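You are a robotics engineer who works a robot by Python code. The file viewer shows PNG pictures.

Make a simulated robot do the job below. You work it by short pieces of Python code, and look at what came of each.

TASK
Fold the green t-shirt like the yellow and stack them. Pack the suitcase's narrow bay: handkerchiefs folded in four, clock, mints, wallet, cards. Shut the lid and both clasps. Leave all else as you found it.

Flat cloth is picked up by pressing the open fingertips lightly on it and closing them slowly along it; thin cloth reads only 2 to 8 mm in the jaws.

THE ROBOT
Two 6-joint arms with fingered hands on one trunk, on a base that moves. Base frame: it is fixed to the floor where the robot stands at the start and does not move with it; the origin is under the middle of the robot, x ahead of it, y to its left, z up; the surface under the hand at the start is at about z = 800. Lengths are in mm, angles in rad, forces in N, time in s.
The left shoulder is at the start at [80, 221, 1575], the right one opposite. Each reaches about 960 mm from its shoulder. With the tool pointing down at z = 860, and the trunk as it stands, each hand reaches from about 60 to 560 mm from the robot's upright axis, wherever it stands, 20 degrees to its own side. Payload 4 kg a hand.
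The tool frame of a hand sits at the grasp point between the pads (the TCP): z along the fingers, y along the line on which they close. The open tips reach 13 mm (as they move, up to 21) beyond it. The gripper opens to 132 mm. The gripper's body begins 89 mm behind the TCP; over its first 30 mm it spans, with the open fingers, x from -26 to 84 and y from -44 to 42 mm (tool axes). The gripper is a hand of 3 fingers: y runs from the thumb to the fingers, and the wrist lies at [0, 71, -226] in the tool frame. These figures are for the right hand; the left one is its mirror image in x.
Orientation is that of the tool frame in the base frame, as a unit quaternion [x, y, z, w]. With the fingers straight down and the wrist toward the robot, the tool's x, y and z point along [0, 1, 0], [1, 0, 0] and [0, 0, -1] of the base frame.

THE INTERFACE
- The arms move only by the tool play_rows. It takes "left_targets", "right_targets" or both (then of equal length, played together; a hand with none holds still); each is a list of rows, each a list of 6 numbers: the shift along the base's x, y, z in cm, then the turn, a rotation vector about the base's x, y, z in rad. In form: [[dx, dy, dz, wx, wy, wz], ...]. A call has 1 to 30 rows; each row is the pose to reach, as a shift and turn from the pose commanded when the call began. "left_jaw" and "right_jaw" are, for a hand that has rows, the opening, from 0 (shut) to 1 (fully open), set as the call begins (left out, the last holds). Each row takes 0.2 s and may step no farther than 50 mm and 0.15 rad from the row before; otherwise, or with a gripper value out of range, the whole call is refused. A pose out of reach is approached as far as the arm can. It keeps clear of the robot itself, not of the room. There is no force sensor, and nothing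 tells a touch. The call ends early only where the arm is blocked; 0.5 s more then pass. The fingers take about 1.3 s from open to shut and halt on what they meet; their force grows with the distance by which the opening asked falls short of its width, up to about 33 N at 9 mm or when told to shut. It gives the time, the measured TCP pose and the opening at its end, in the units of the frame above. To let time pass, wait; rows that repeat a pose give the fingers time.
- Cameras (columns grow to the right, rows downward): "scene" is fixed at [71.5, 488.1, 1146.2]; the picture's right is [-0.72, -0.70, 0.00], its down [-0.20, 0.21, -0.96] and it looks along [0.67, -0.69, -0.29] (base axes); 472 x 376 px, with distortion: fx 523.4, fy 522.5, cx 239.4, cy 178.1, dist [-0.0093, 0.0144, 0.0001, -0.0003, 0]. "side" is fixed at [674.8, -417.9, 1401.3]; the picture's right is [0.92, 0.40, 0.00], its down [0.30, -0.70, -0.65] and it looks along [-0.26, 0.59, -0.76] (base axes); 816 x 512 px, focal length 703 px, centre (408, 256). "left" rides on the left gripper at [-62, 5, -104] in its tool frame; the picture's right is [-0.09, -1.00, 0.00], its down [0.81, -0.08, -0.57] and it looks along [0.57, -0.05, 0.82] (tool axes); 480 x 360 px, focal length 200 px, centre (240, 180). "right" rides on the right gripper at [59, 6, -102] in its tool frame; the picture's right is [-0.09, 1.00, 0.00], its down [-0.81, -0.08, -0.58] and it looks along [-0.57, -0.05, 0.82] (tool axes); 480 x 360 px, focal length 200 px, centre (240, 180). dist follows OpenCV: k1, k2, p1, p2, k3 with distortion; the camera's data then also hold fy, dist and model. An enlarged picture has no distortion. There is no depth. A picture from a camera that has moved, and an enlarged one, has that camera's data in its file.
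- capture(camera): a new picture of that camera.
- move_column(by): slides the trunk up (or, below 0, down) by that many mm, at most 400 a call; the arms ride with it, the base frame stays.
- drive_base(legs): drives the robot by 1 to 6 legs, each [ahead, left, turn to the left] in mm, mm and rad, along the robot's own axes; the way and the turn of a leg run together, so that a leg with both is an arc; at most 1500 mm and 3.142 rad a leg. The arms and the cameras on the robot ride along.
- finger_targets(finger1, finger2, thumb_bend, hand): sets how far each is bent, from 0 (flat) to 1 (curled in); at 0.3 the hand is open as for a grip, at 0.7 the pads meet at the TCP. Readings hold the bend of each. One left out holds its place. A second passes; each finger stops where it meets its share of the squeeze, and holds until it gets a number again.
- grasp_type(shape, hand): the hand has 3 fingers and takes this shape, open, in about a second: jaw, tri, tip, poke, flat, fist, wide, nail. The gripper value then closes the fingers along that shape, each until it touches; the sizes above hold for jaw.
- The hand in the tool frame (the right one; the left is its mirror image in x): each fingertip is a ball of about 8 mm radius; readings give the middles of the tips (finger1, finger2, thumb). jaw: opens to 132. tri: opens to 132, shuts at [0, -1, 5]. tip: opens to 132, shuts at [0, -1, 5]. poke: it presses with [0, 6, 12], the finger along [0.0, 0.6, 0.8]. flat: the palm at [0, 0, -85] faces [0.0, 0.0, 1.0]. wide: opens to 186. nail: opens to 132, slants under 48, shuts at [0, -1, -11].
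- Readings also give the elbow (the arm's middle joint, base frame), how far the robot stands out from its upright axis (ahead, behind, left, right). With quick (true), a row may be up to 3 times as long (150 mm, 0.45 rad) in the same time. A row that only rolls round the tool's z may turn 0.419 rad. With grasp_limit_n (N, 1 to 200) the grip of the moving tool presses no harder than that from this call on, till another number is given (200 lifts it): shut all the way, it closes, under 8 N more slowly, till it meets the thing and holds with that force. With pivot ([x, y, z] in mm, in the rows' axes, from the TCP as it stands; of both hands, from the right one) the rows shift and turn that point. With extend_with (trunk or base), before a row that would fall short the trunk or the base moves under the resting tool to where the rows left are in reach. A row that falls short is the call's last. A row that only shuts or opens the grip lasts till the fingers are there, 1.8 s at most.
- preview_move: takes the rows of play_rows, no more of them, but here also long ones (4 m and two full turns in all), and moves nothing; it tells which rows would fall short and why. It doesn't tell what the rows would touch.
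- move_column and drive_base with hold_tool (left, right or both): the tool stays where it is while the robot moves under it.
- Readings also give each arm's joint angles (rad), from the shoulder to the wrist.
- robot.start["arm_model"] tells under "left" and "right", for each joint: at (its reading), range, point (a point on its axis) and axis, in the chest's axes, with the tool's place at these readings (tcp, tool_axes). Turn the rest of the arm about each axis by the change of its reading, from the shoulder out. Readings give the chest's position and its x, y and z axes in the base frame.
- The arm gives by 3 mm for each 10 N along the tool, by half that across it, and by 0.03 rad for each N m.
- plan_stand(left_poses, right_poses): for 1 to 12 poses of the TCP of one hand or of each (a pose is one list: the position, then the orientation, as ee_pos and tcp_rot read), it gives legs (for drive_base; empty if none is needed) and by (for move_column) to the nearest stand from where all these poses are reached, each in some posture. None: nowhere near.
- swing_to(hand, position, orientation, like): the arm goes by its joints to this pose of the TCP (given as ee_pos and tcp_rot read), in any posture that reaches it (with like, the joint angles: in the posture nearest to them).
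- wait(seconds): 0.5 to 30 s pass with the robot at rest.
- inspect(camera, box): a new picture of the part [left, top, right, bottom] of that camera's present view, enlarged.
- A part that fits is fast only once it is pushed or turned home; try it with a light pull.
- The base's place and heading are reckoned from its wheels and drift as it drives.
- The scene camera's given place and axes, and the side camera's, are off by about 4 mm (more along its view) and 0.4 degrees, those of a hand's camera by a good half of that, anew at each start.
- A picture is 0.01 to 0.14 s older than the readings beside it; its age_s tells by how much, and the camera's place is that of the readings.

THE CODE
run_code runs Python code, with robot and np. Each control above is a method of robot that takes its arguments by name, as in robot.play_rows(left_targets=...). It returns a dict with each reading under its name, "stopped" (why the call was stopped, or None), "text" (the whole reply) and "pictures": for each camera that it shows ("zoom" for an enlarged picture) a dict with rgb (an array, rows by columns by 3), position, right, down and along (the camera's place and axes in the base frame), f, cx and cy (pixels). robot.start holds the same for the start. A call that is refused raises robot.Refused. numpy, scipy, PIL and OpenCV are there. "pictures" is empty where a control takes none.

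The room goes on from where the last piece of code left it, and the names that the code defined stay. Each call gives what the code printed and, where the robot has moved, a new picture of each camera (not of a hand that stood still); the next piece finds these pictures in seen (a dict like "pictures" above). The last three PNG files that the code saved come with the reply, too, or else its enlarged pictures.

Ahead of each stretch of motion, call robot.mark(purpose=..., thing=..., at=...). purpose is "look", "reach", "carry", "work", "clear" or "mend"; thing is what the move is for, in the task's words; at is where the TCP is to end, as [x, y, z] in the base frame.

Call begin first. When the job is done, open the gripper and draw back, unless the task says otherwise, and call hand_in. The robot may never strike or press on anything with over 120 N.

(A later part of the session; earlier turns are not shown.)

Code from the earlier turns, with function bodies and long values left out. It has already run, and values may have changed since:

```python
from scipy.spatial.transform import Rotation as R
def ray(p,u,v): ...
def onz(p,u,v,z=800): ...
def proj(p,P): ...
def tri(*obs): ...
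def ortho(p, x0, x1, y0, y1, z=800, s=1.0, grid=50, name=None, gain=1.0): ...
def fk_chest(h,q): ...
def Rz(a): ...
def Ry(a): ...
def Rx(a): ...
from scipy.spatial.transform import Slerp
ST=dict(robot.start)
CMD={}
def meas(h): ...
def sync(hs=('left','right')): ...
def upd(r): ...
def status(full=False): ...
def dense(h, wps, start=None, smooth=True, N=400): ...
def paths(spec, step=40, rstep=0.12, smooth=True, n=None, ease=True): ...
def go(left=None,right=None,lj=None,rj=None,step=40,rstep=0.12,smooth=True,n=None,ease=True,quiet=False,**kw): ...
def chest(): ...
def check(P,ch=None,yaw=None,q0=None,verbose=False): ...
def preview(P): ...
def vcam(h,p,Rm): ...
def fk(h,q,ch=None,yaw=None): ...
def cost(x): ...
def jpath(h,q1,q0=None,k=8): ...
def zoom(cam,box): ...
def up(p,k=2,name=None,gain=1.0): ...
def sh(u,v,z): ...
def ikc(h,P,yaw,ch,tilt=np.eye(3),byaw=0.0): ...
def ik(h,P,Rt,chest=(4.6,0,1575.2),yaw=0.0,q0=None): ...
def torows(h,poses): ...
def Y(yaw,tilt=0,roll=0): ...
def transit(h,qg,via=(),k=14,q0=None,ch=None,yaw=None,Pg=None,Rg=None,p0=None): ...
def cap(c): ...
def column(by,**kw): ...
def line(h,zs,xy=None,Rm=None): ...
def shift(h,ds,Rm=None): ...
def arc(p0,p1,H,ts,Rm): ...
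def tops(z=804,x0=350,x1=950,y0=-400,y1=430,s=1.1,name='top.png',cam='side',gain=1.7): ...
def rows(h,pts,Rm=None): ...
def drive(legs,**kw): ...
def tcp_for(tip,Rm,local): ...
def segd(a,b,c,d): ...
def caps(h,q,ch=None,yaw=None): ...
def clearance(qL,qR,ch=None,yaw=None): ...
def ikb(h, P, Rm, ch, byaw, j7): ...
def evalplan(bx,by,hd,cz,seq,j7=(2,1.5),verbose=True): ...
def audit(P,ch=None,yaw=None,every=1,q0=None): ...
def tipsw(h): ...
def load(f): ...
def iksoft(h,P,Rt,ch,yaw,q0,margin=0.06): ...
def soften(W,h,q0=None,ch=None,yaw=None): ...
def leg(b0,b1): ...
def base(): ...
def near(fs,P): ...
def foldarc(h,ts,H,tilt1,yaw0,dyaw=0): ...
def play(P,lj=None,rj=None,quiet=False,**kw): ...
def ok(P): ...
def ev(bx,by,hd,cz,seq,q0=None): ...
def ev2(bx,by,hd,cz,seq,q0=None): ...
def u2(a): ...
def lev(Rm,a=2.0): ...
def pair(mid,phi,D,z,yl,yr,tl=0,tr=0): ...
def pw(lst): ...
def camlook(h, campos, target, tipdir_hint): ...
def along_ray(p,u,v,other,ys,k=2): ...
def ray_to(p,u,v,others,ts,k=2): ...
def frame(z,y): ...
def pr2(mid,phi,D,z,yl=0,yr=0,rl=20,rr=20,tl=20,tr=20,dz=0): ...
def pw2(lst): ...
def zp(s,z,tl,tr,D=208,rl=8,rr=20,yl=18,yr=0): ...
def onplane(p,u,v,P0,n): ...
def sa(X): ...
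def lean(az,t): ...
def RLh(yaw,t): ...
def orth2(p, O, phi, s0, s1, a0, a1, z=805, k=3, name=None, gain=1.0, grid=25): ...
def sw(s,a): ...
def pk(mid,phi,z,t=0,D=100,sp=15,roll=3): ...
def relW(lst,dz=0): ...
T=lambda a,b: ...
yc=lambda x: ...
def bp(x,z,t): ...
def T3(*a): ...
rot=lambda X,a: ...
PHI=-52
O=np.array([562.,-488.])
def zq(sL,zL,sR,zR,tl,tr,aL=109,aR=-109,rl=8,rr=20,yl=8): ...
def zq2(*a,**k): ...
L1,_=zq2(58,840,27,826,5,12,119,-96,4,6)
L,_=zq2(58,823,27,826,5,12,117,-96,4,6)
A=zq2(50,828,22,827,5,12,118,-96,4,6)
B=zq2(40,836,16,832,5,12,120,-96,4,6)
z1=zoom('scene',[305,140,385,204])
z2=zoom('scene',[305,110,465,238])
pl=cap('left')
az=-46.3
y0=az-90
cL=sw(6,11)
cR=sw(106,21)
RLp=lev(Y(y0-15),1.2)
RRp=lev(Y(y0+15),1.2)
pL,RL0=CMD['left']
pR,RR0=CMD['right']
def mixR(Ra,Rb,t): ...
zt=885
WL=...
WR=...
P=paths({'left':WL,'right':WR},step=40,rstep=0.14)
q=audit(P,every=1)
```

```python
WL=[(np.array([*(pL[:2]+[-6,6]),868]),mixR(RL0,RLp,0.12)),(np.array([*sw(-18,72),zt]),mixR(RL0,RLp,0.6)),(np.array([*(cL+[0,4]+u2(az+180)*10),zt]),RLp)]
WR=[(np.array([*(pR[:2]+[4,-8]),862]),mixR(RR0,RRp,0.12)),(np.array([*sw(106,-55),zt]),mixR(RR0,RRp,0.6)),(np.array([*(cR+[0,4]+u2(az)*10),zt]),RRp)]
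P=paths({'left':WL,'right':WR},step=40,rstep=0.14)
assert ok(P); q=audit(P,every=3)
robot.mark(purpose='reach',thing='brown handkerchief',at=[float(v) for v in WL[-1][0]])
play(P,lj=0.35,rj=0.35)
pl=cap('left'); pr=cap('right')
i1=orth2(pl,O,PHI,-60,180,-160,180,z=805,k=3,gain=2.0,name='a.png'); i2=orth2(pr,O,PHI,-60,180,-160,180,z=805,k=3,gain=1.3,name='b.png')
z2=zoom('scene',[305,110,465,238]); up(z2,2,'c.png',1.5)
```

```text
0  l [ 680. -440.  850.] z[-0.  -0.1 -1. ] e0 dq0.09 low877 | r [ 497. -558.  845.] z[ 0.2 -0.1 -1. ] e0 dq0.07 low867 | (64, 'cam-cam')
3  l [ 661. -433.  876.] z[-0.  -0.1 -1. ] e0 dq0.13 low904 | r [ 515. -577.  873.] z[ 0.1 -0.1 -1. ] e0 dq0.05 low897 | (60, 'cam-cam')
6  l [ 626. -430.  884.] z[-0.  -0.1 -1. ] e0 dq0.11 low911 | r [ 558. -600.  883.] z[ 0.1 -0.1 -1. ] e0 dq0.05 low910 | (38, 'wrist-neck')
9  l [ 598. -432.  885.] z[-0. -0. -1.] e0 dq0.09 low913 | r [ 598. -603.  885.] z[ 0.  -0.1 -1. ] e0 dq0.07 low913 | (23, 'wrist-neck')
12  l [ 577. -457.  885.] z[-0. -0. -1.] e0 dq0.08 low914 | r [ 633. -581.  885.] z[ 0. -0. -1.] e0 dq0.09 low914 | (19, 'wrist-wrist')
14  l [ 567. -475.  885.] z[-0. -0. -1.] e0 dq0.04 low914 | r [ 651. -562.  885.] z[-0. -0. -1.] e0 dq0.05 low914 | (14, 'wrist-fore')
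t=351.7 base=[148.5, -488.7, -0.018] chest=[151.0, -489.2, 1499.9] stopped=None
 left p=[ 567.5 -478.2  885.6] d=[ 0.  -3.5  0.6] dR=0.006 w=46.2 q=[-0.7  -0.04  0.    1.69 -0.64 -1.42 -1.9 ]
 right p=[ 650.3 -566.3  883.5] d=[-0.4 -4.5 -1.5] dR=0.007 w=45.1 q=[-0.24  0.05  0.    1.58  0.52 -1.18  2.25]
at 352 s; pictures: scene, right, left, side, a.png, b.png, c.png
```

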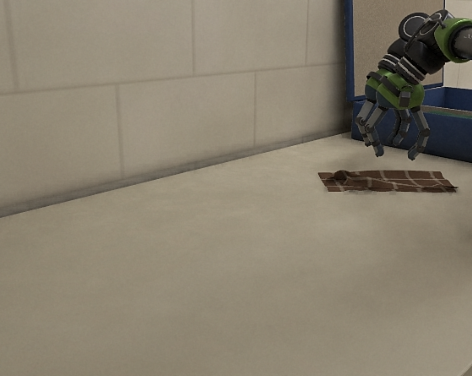

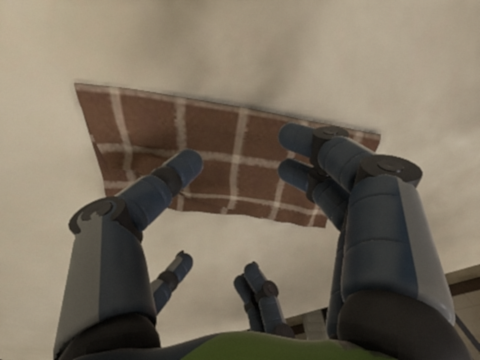

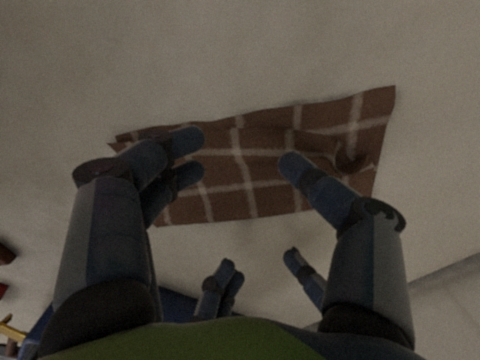

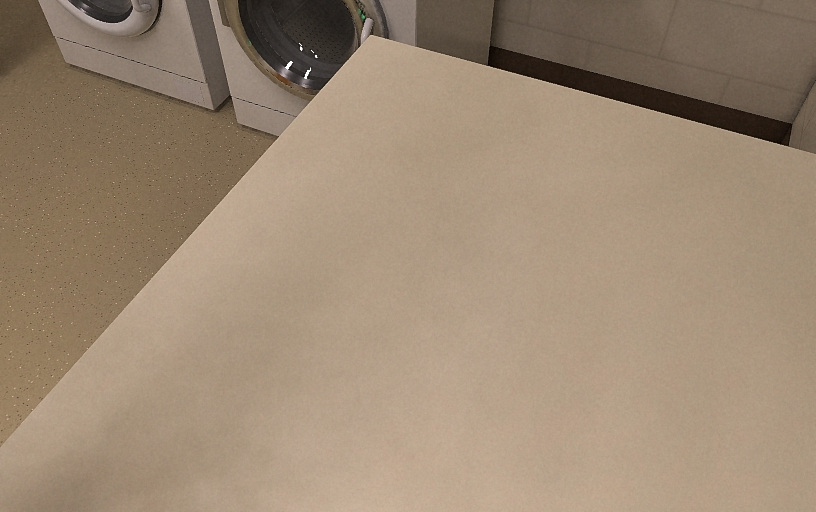

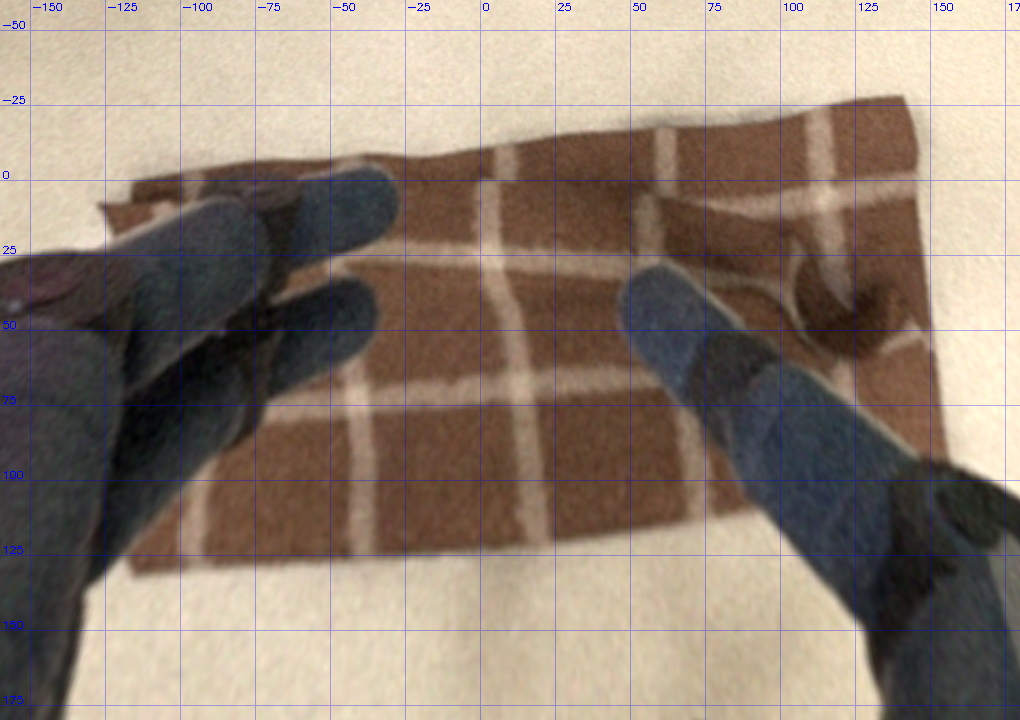

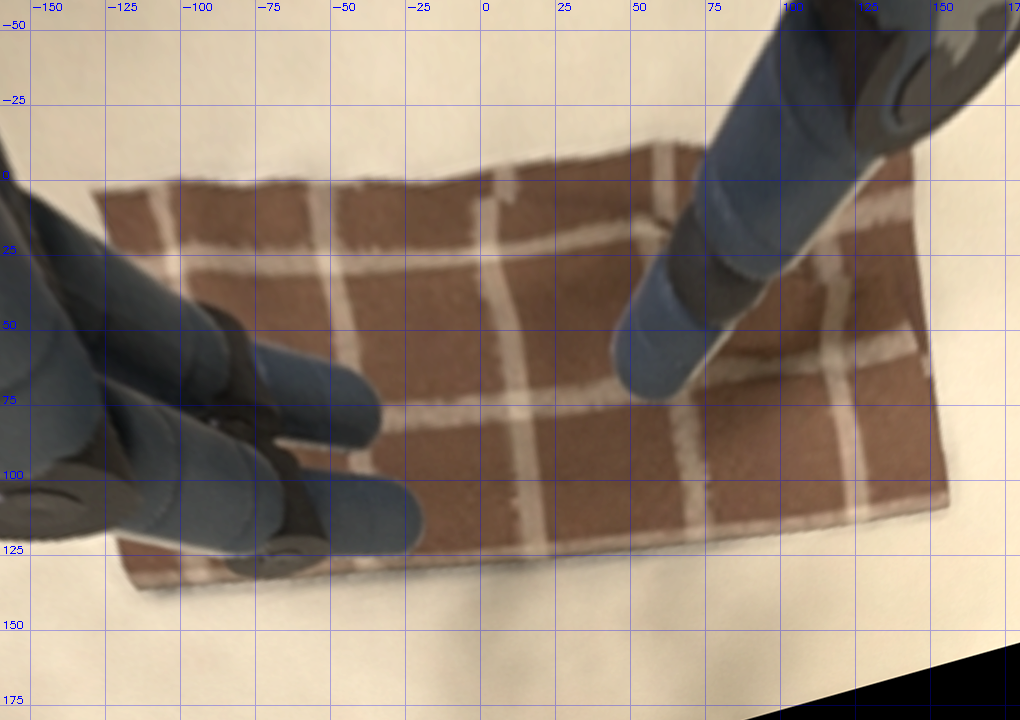

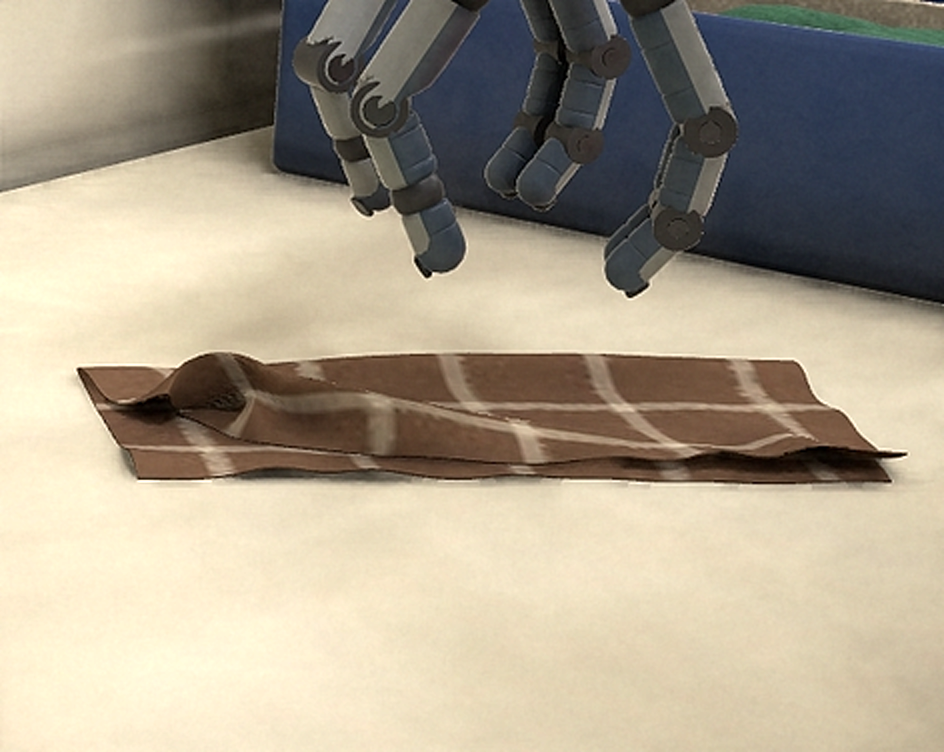

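```python
cL=sw(11.5,7); cR=sw(111,17.5)
tL=np.array([*(cL+[0,3.5]),813.2]); tR=np.array([*(cR+[0.3,4.5]),814.3])
P=paths({'left':[(tL+[0,0,22],RLp),(tL,RLp)],'right':[(tR+[0,0,22],RRp),(tR,RRp)]},step=18,rstep=0.1)
assert ok(P); audit(P,every=3)
robot.mark(purpose='reach',thing='brown handkerchief',at=[float(v) for v in tL])
play(P)
print(tipsw('left'),tipsw('right'))
pl=cap('left'); pr=cap('right'); up(pl,2,'a.png',2.2); up(pr,2,'b.png',1.3)
z2=zoom('scene',[305,110,465,238]); up(z2,2,'c.png',1.5)
```

```text
0  l [ 569. -479.  877.] z[-0. -0. -1.] e0 dq0.04 low907 | r [ 649. -561.  878.] z[-0. -0. -1.] e0 dq0.03 low907 | (10, 'wrist-fore')
3  l [ 575. -489.  835.] z[-0. -0. -1.] e0 dq0.05 low865 | r [ 644. -560.  836.] z[-0. -0. -1.] e0 dq0.05 low866 | (-2, 'neck-neck')
5  l [ 575. -489.  813.] z[-0. -0. -1.] e0 dq0.03 low843 | r [ 644. -560.  814.] z[-0. -0. -1.] e0 dq0.03 low844 | (-2, 'neck-neck')
t=353.5 base=[148.5, -488.7, -0.018] chest=[149.8, -489.1, 1500.1] stopped=None
 left p=[ 573.8 -492.4  814.9] d=[-0.8 -3.1  1.7] dR=0.004 w=46.2 q=[-0.71  0.02  0.    1.41 -0.67 -1.26 -1.75]
 right p=[ 644.5 -564.7  815.2] d=[ 0.1 -4.5  0.9] dR=0.010 w=45.1 q=[-0.25  0.07  0.    1.36  0.57 -1.    2.13]
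[[ 540.6  -496.74  809.7 ]
 [ 552.29 -517.7   810.2 ]
 [ 601.82 -476.95  809.93]] [[ 638.66 -597.08  809.44]
 [ 618.66 -585.11  810.49]
 [ 660.68 -537.4   810.92]]
at 353 s; pictures: scene, right, left, side, a.png, b.png, c.png
```

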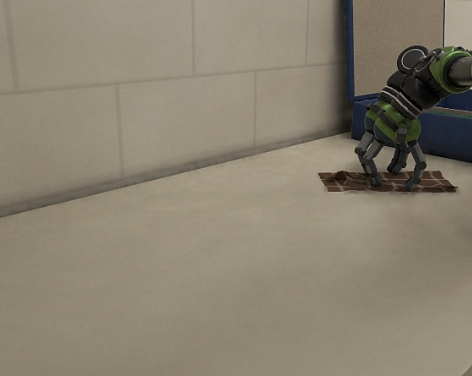

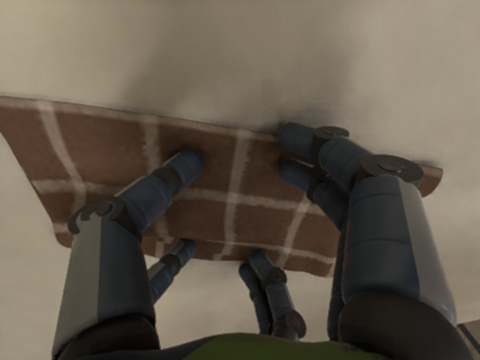

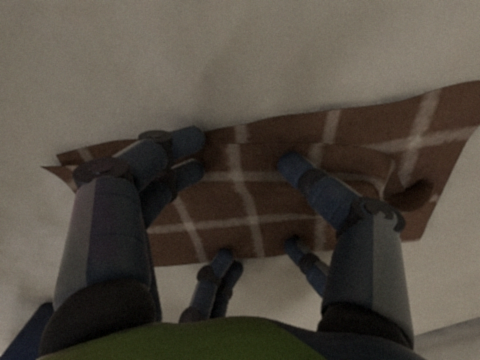

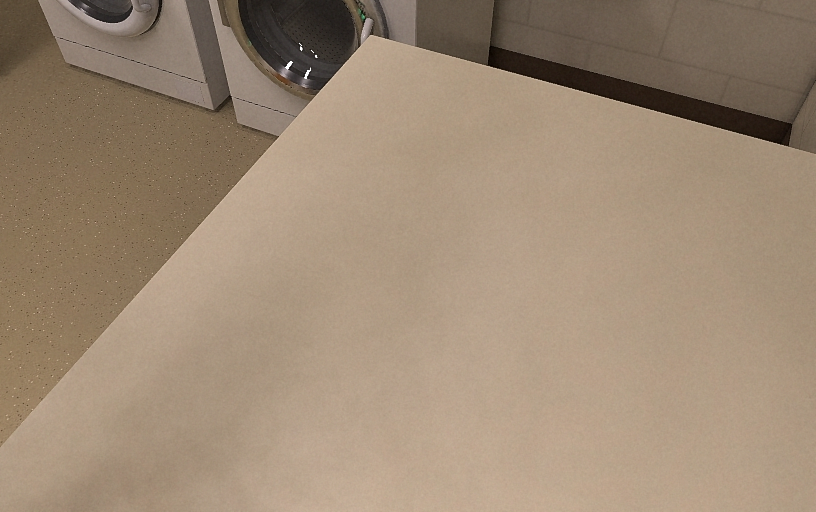

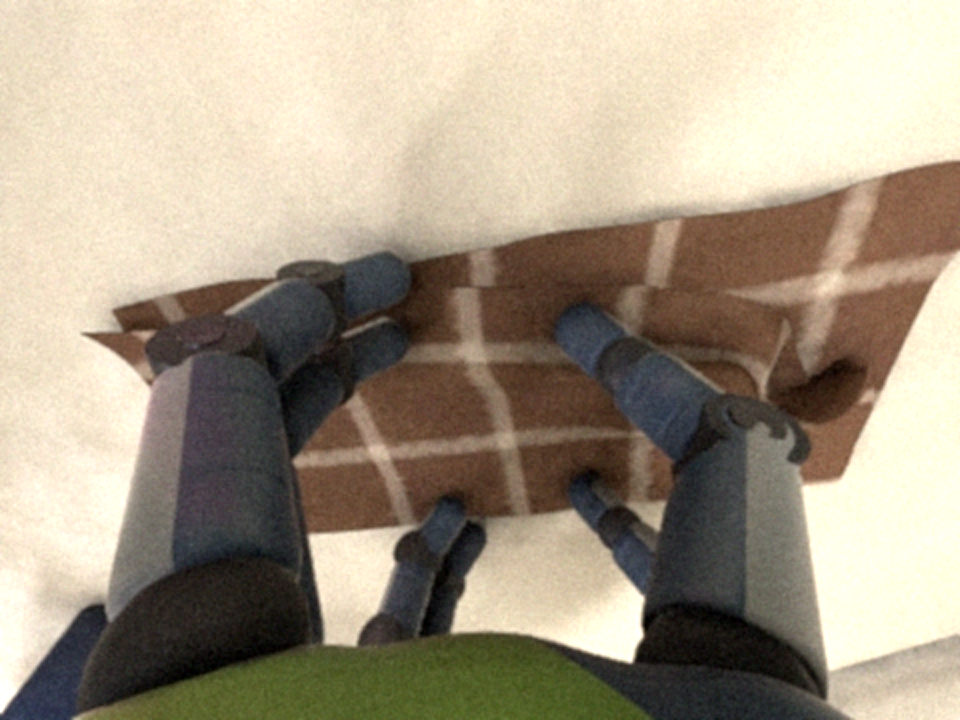

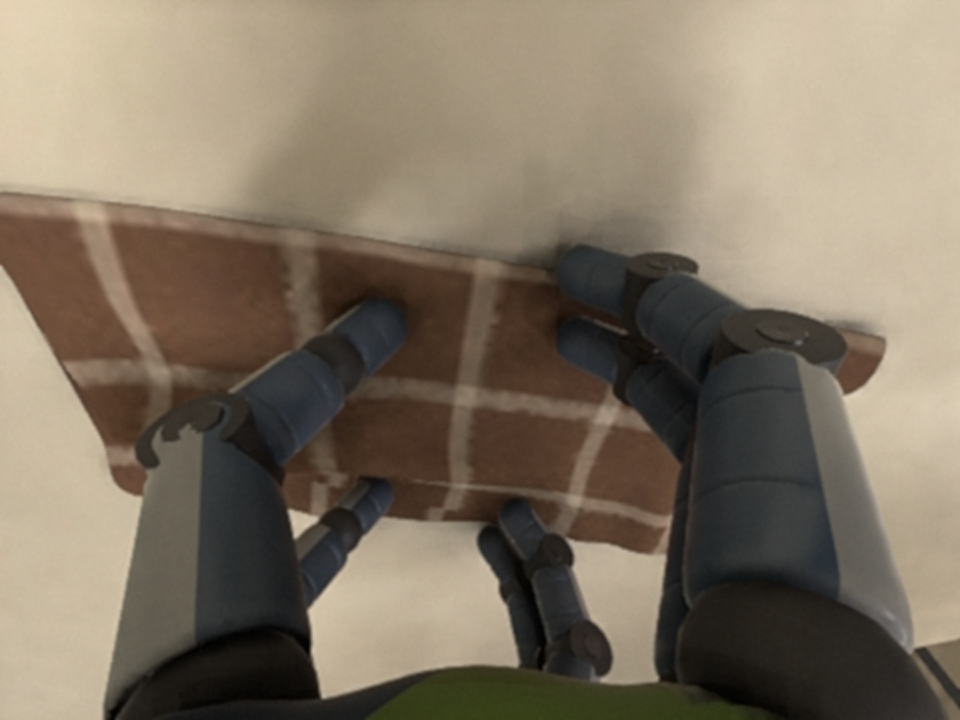

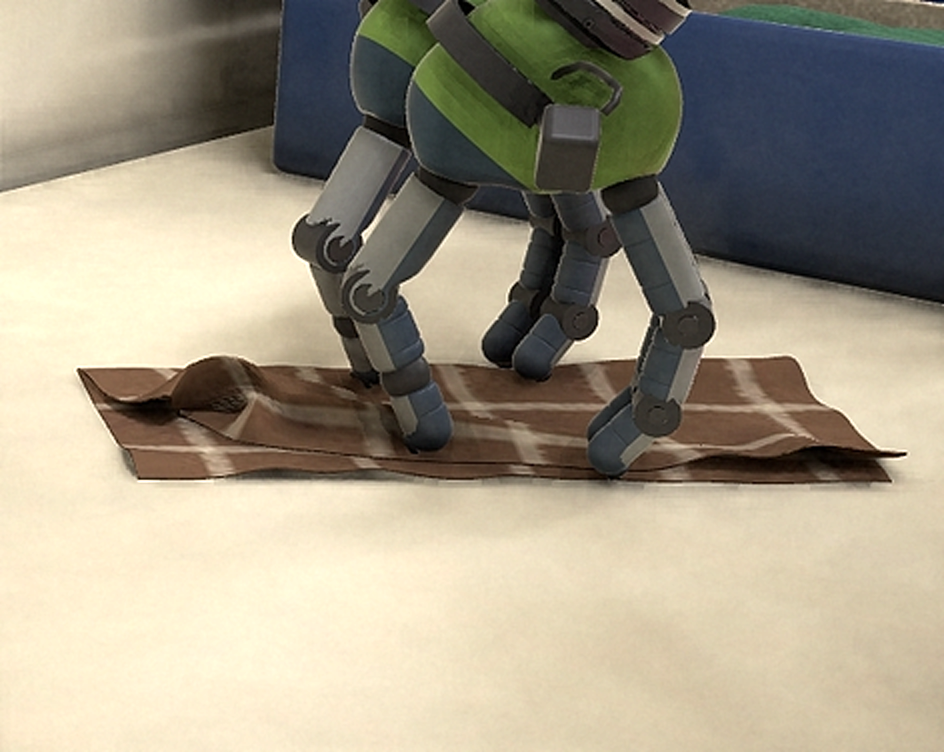

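```python
robot.mark(purpose='work',thing='brown handkerchief',at=[float(v) for v in tL])
P={h:[CMD[h]]*13 for h in CMD}
play(P,lj=0,rj=0,grasp_limit_n=7.5); status(True)
pl=cap('left'); pr=cap('right'); up(pl,2,'a.png',2.2); up(pr,2,'b.png',1.3)
z2=zoom('scene',[305,110,465,238]); up(z2,2,'c.png',1.5)
```

```text
t=356.7 base=[148.6, -488.7, -0.018] chest=[150.2, -488.9, 1499.9] stopped=None
 left p=[ 575.1 -493.1  815.7] d=[ 0.5 -3.8  2.5] dR=0.003 w=0.0 q=[-0.71  0.02  0.    1.41 -0.67 -1.26 -1.75]
 right p=[ 645.3 -564.1  815.7] d=[ 0.9 -3.9  1.4] dR=0.010 w=0.0 q=[-0.25  0.07  0.    1.36  0.57 -1.    2.13]
t=356.7 base=[148.6, -488.7, -0.018] chest=[150.2, -488.9, 1499.9] stopped=None
 left p=[ 575.1 -493.1  815.7] d=[ 0.5 -3.8  2.5] dR=0.003 w=0.0 q=[-0.71  0.02  0.    1.41 -0.67 -1.26 -1.75]
   tips=[[-12.2, 2.1, 6.6], [12.0, 4.3, 5.0], [-0.1, -13.8, 3.9]] bend=[0.72, 0.72, 0.67]
 right p=[ 645.3 -564.1  815.7] d=[ 0.9 -3.9  1.4] dR=0.010 w=0.0 q=[-0.25  0.07  0.    1.36  0.57 -1.    2.13]
   tips=[[11.7, 2.3, 6.2], [-12.0, 4.8, 4.3], [0.3, -13.8, 4.3]] bend=[0.72, 0.71, 0.68]
at 357 s; pictures: scene, right, left, side, a.png, b.png, c.png
```

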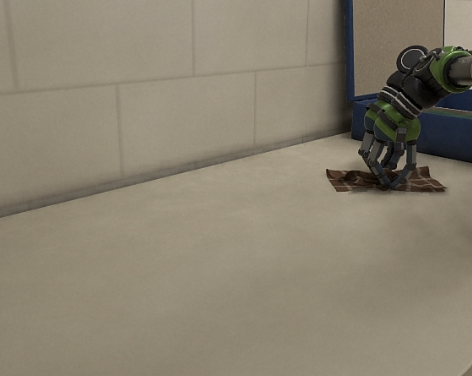

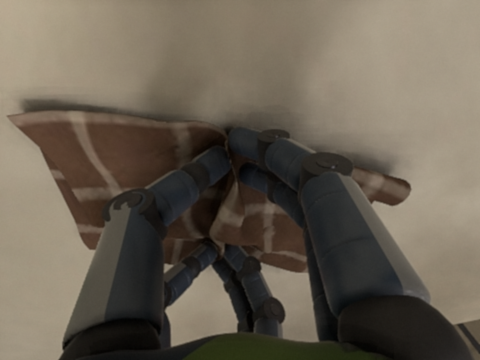

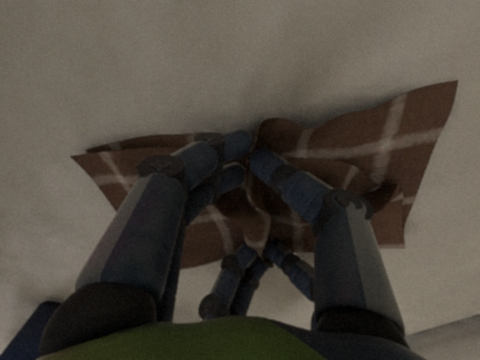

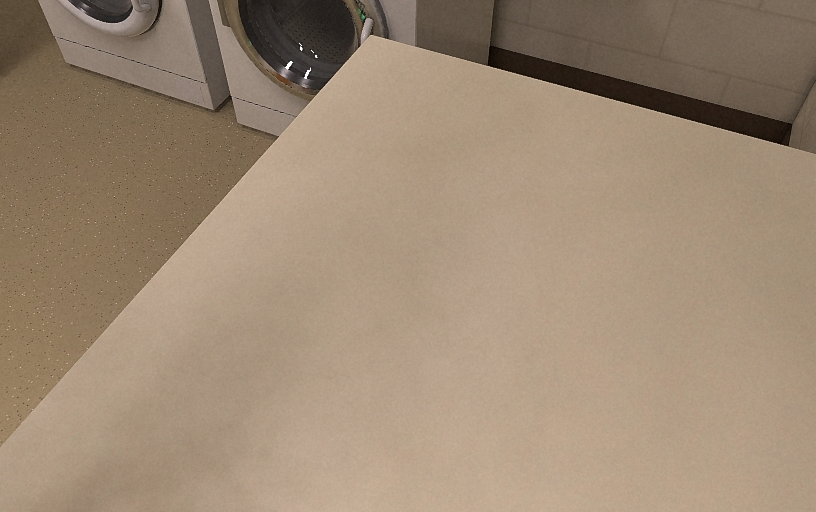

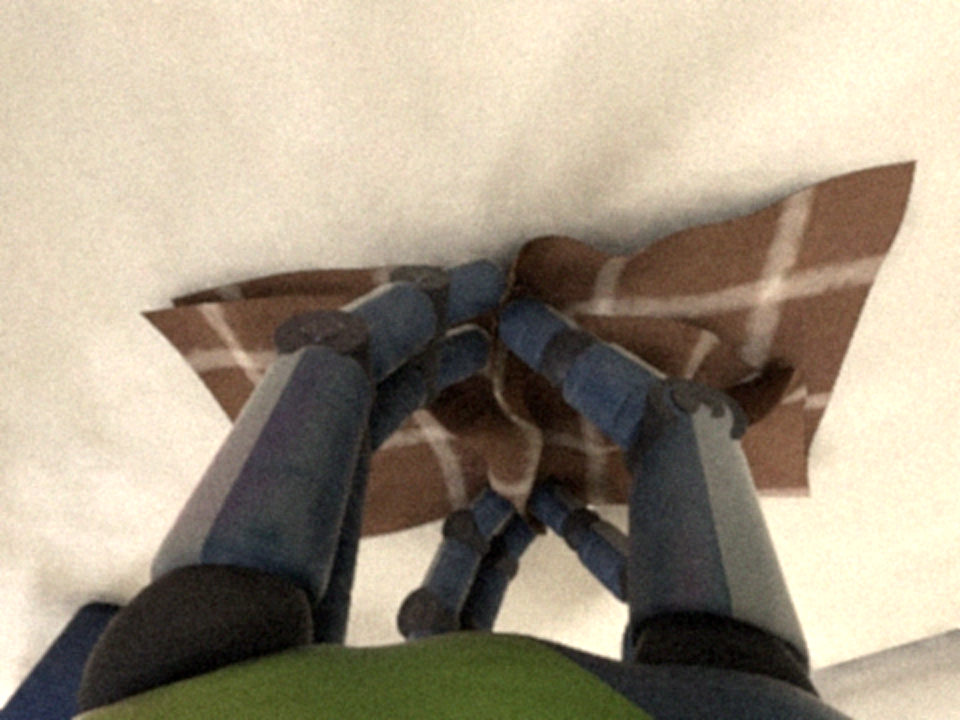

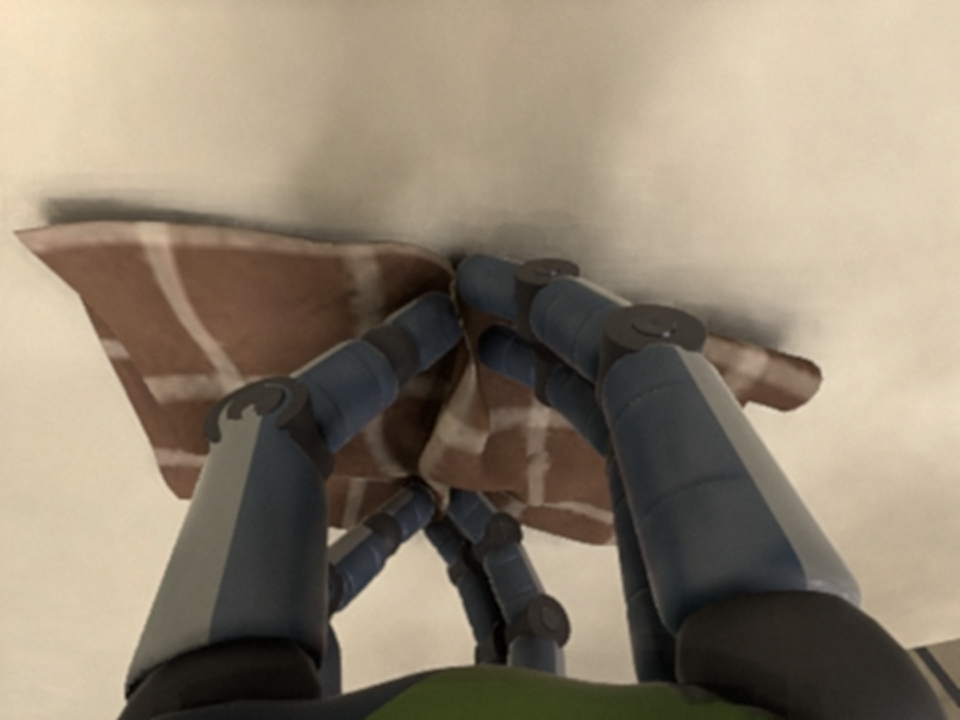

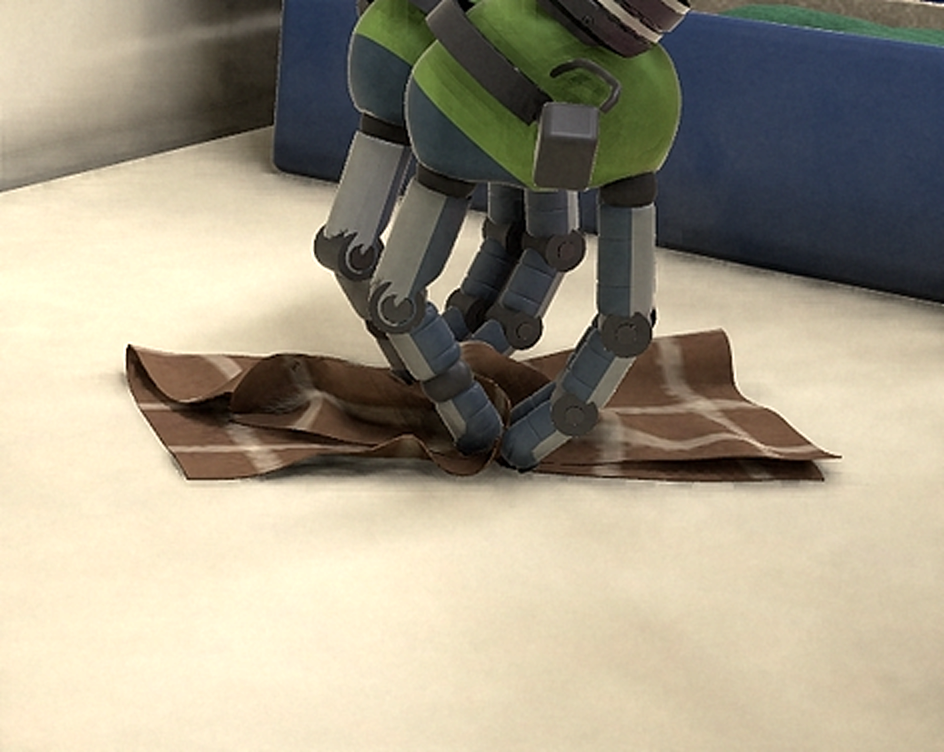

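```python
d=np.array([*u2(-46),0])
WL=[(tL+[0,0,15],RLp),(tL+[0,0,60]-d*1,RLp),(tL+[0,0,165]-d*1.5,RLp)]
WR=[(tR+[0,0,15],RRp),(tR+[0,0,60]+d*1,RRp),(tR+[0,0,165]+d*1.5,RRp)]
P=paths({'left':WL,'right':WR},step=16,rstep=0.1)
assert ok(P); audit(P,every=4)
robot.mark(purpose='work',thing='brown handkerchief',at=[float(v) for v in WL[-1][0]])
play(P); status(True)
pl=cap('left'); pr=cap('right'); up(pl,2,'a.png',2.2); up(pr,2,'b.png',1.3)
z2=zoom('scene',[315,80,465,200]); up(z2,2,'c.png',1.5)
```

```text
0  l [ 575. -489.  822.] z[-0. -0. -1.] e0 dq0.02 low851 | r [ 644. -560.  823.] z[-0. -0. -1.] e0 dq0.03 low853 | (-2, 'neck-neck')
4  l [ 574. -488.  882.] z[-0. -0. -1.] e0 dq0.05 low911 | r [ 645. -561.  883.] z[-0. -0. -1.] e0 dq0.05 low912 | (-3, 'wrist-fore')
8  l [ 574. -488.  941.] z[-0. -0. -1.] e0 dq0.04 low970 | r [ 645. -561.  942.] z[-0. -0. -1.] e0 dq0.04 low971 | (-4, 'wrist-fore')
11  l [ 574. -488.  978.] z[-0. -0. -1.] e0 dq0.02 low1008 | r [ 645. -561.  979.] z[-0. -0. -1.] e0 dq0.02 low1009 | (-5, 'wrist-fore')
t=359.6 base=[148.5, -488.7, -0.018] chest=[151.0, -489.2, 1499.9] stopped=None
 left p=[ 573.5 -491.8  978.6] d=[-0.1 -3.6  0.4] dR=0.003 w=0.0 q=[-0.72  0.02  0.    1.9  -0.64 -1.64 -2.05]
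 right p=[ 644.8 -565.9  977.6] d=[-0.7 -4.6 -1.7] dR=0.008 w=0.0 q=[-0.24  0.06  0.    1.85  0.48 -1.42  2.38]
t=359.6 base=[148.5, -488.7, -0.018] chest=[151.0, -489.2, 1499.9] stopped=None
 left p=[ 573.5 -491.8  978.6] d=[-0.1 -3.6  0.4] dR=0.003 w=0.0 q=[-0.72  0.02  0.    1.9  -0.64 -1.64 -2.05]
   tips=[[-12.2, 2.1, 6.6], [12.0, 4.3, 5.0], [0.7, -13.2, 3.0]] bend=[0.72, 0.72, 0.68]
 right p=[ 644.8 -565.9  977.6] d=[-0.7 -4.6 -1.7] dR=0.008 w=0.0 q=[-0.24  0.06  0.    1.85  0.48 -1.42  2.38]
   tips=[[11.7, 2.3, 6.2], [-12.0, 4.8, 4.3], [0.2, -13.4, 3.6]] bend=[0.72, 0.71, 0.68]
at 360 s; pictures: scene, right, left, side, a.png, b.png, c.png
```

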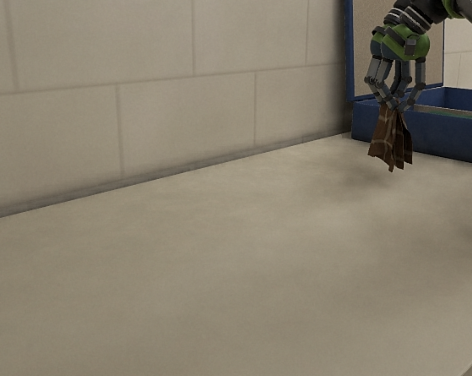

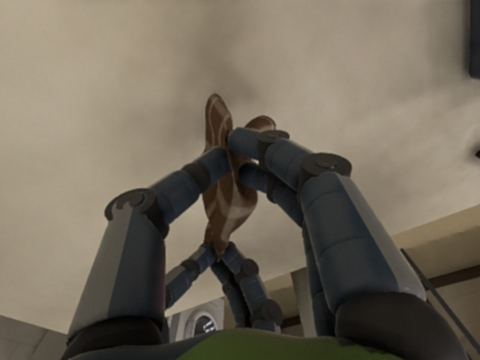

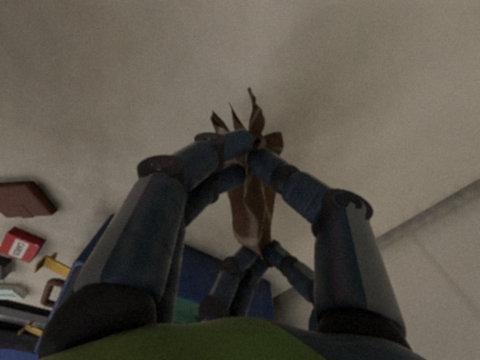

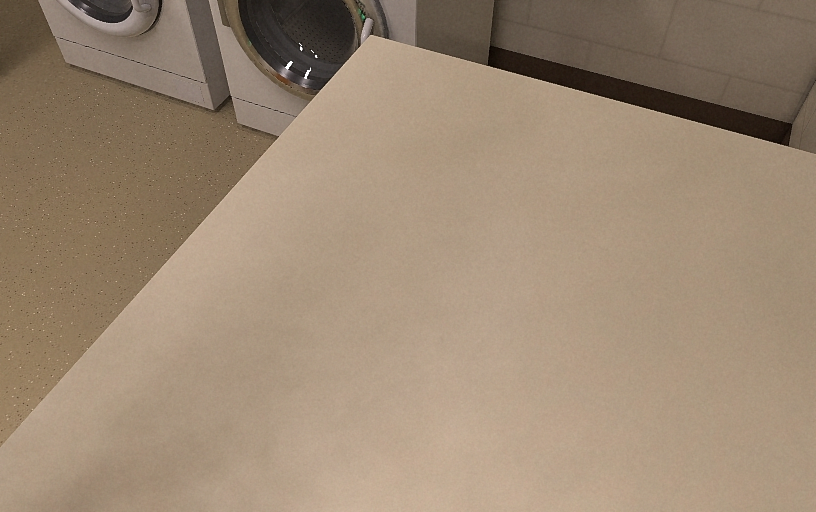

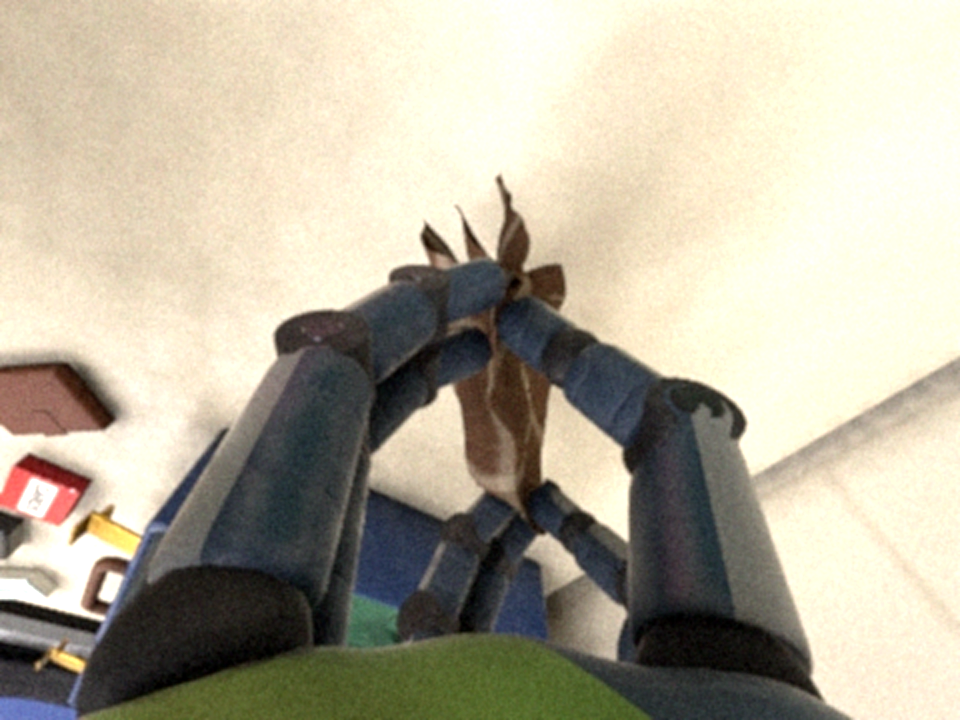

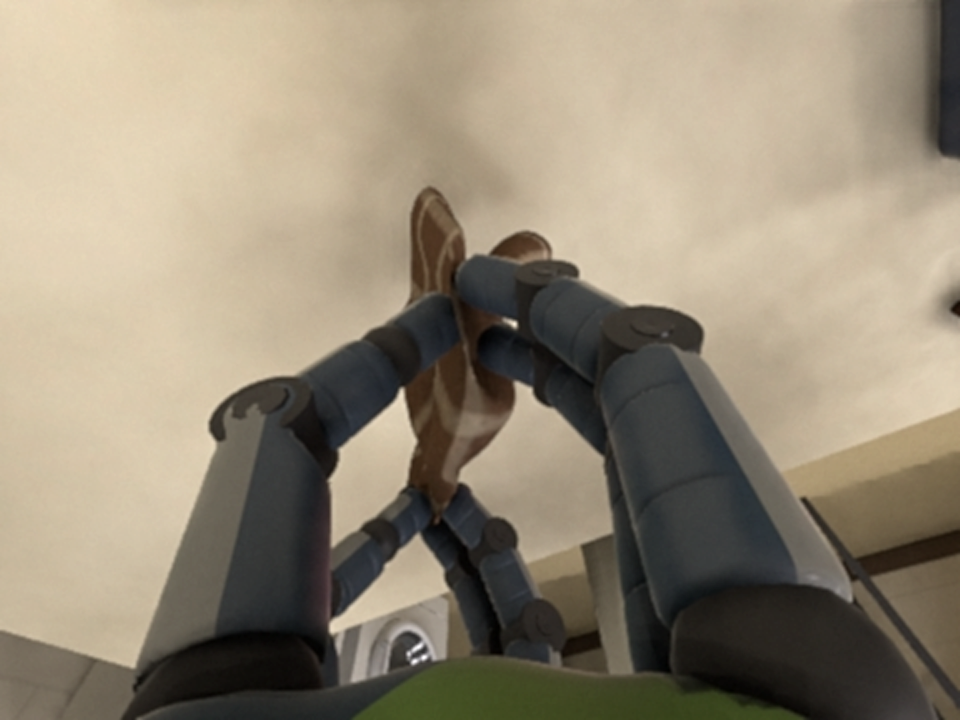

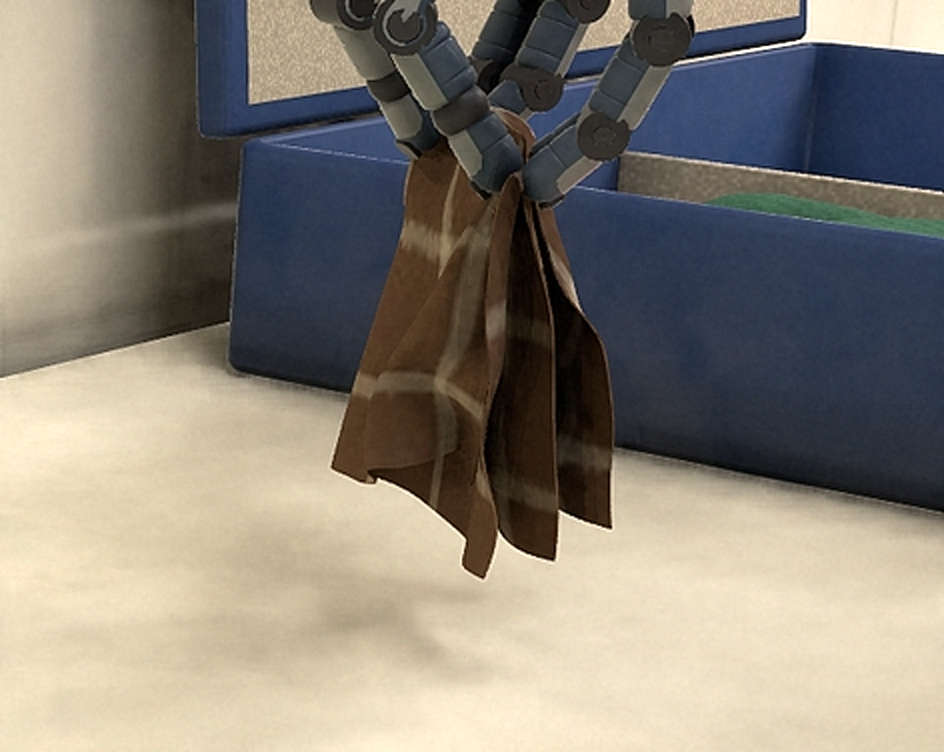

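```python
z2=zoom('scene',[358,115,428,178]); up(z2,2,'a.png',2.2)
z3=zoom('left',[195,70,305,190]); up(z3,2,'b.png',2.6)
```

```text
at 360 s; pictures: a.png, b.png
```

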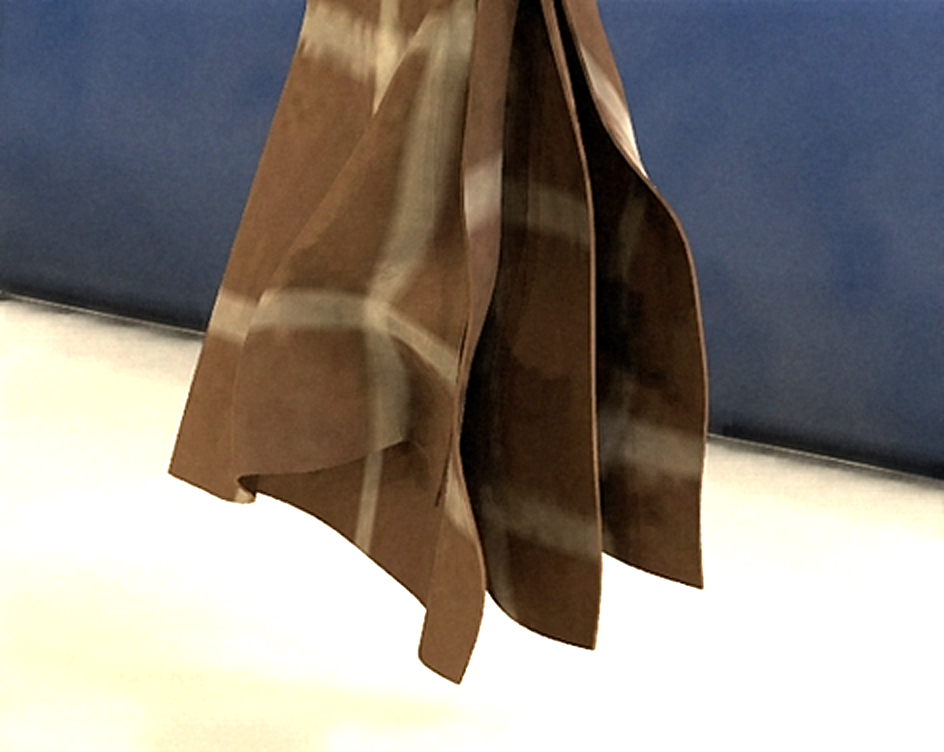

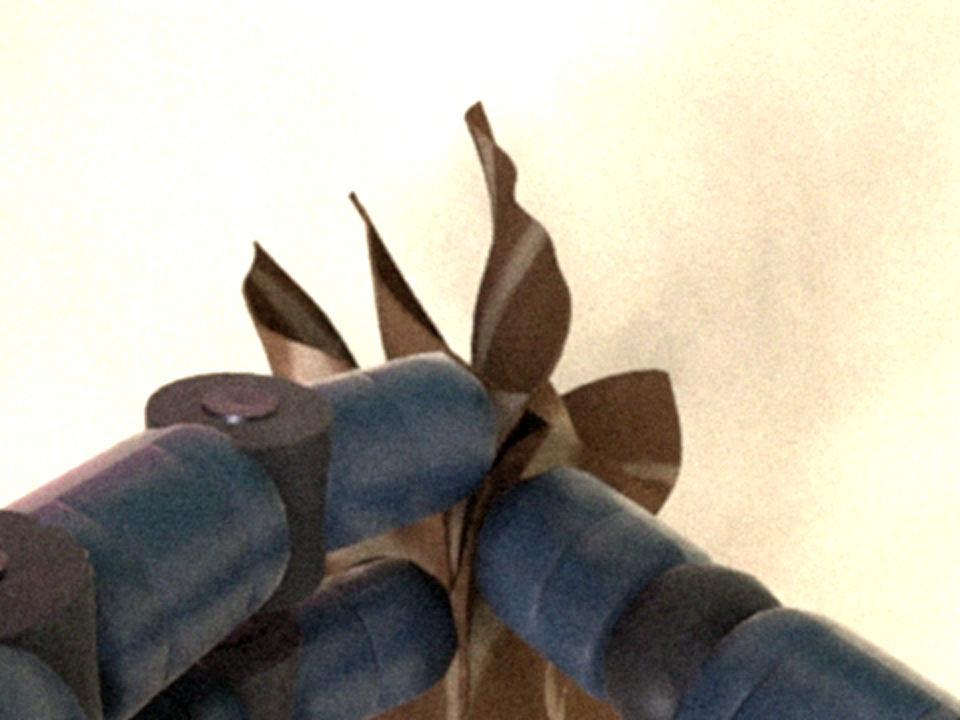

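```python
m0=(CMD['left'][0][:2]+CMD['right'][0][:2])/2
b=np.array(ST['robot x, y, heading']); Rb=R.from_euler('z',b[2]).as_matrix()[:2,:2]
m1=b[:2]+Rb@np.array([445,-277.])
D0=np.linalg.norm(CMD['left'][0][:2]-CMD['right'][0][:2]); print(m0,m1,D0)
K=[pk(m0+(m1-m0)*0.25,34,1050,0,D=D0,roll=1),pk(m0+(m1-m0)*0.62,16,1085,2,D=D0,roll=2),pk(m1,-2,1090,4,D=D0-1,roll=3)]
P=paths({'left':[k[0] for k in K],'right':[k[1] for k in K]},step=25,rstep=0.08)
print(len(P['left']),ok(P)); q=audit(P,every=2); print(np.round(q['left'],2),np.round(q['right'],2))
```

```text
[ 609.51 -524.72] [ 588.44 -773.66] 102.54595759865066
14 True
0  l [ 574. -494.  990.] z[-0. -0. -1.] e0 dq0.03 low1020 | r [ 644. -569.  991.] z[-0. -0. -1.] e0 dq0.04 low1020 | (-3, 'wrist-fore')
2  l [ 574. -519. 1026.] z[-0. -0. -1.] e0 dq0.04 low1056 | r [ 639. -599. 1027.] z[-0.  0. -1.] e0 dq0.06 low1056 | (2, 'wrist-fore')
4  l [ 576. -550. 1054.] z[ 0. -0. -1.] e0 dq0.04 low1073 | r [ 631. -636. 1054.] z[-0.  0. -1.] e0 dq0.05 low1065 | (7, 'wrist-wrist')
6  l [ 579. -586. 1073.] z[ 0. -0. -1.] e0 dq0.04 low1080 | r [ 622. -678. 1073.] z[ 0.  0. -1.] e0 dq0.06 low1064 | (8, 'wrist-wrist')
8  l [ 582. -625. 1084.] z[ 0. -0. -1.] e0 dq0.03 low1088 | r [ 612. -723. 1084.] z[ 0.  0. -1.] e0 dq0.06 low1063 | (10, 'wrist-wrist')
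10  l [ 585. -667. 1088.] z[ 0.1 -0.  -1. ] e0 dq0.04 low1096 | r [ 601. -768. 1088.] z[ 0.  0. -1.] e0 dq0.06 low1062 | (12, 'wrist-wrist')
12  l [ 589. -711. 1090.] z[ 0.1 -0.1 -1. ] e0 dq0.05 low1108 | r [ 590. -813. 1090.] z[ 0.1  0.  -1. ] e0 dq0.06 low1062 | (14, 'wrist-wrist')
13  l [ 590. -723. 1090.] z[ 0.1 -0.1 -1. ] e0 dq0.03 low1111 | r [ 587. -824. 1090.] z[ 0.1  0.  -1. ] e0 dq0.03 low1062 | (15, 'neck-neck')
[-0.97  0.42  0.    1.67 -0.45 -1.44 -2.53] [ 0.44 -0.04  0.    2.29  0.48 -1.61  2.65]
at 360 s; pictures: scene, side
```

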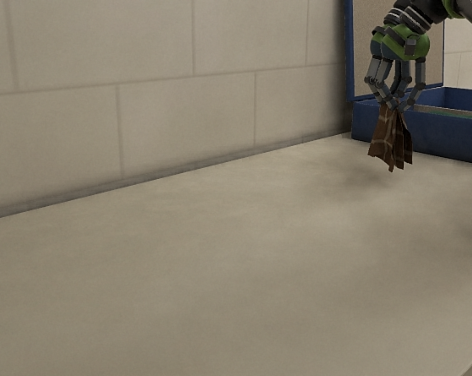

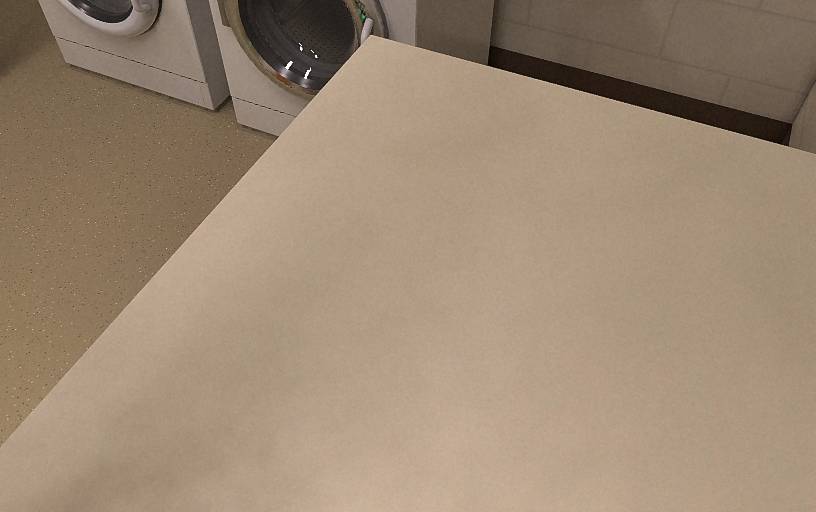

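```python
robot.mark(purpose='carry',thing='brown handkerchief',at=[590,-1223,1090])
play(P)
b0=list(ST['robot x, y, heading'])
drive([leg(b0,[135,-985,-0.028])])
status(True)
pl=cap('left'); pr=cap('right'); up(pl,2,'a.png',2.2); up(pr,2,'b.png',1.3)
```

```text
t=364.1 base=[148.5, -488.7, -0.018] chest=[151.0, -490.8, 1499.9] stopped=None
 left p=[ 590.4 -726.8 1090.3] d=[ 0.2 -3.9  0.3] dR=0.003 w=0.0 q=[-0.98  0.42  0.    1.67 -0.46 -1.44 -2.52]
 right p=[ 586.7 -828.9 1088.9] d=[ 0.  -4.5 -1.1] dR=0.008 w=0.0 q=[ 0.46 -0.04  0.    2.3   0.49 -1.62  2.63]
t=367.8 base=[138.8, -982.4, -0.033] chest=[139.8, -980.5, 1500.0] stopped=None
 left p=[  576.2 -1221.8  1090.6] d=[ 0.1 -3.9  0.3] dR=0.004 w=0.0 q=[-0.98  0.42  0.    1.68 -0.46 -1.44 -2.52]
 right p=[  571.5 -1324.1  1089.2] d=[-0.  -4.5 -1.1] dR=0.007 w=0.0 q=[ 0.46 -0.04  0.    2.3   0.5  -1.61  2.63]
t=367.8 base=[138.8, -982.4, -0.033] chest=[139.8, -980.5, 1500.0] stopped=None
 left p=[  576.2 -1221.8  1090.6] d=[ 0.1 -3.9  0.3] dR=0.004 w=0.0 q=[-0.98  0.42  0.    1.68 -0.46 -1.44 -2.52]
   tips=[[-12.2, 2.1, 6.6], [11.9, 2.1, 4.8], [0.7, -13.2, 3.0]] bend=[0.72, 0.72, 0.68]
 right p=[  571.5 -1324.1  1089.2] d=[-0.  -4.5 -1.1] dR=0.007 w=0.0 q=[ 0.46 -0.04  0.    2.3   0.5  -1.61  2.63]
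   tips=[[11.7, 2.3, 6.2], [-12.0, 4.8, 4.3], [0.2, -13.4, 3.6]] bend=[0.72, 0.71, 0.68]
at 368 s; pictures: scene, right, left, side, a.png, b.png
```

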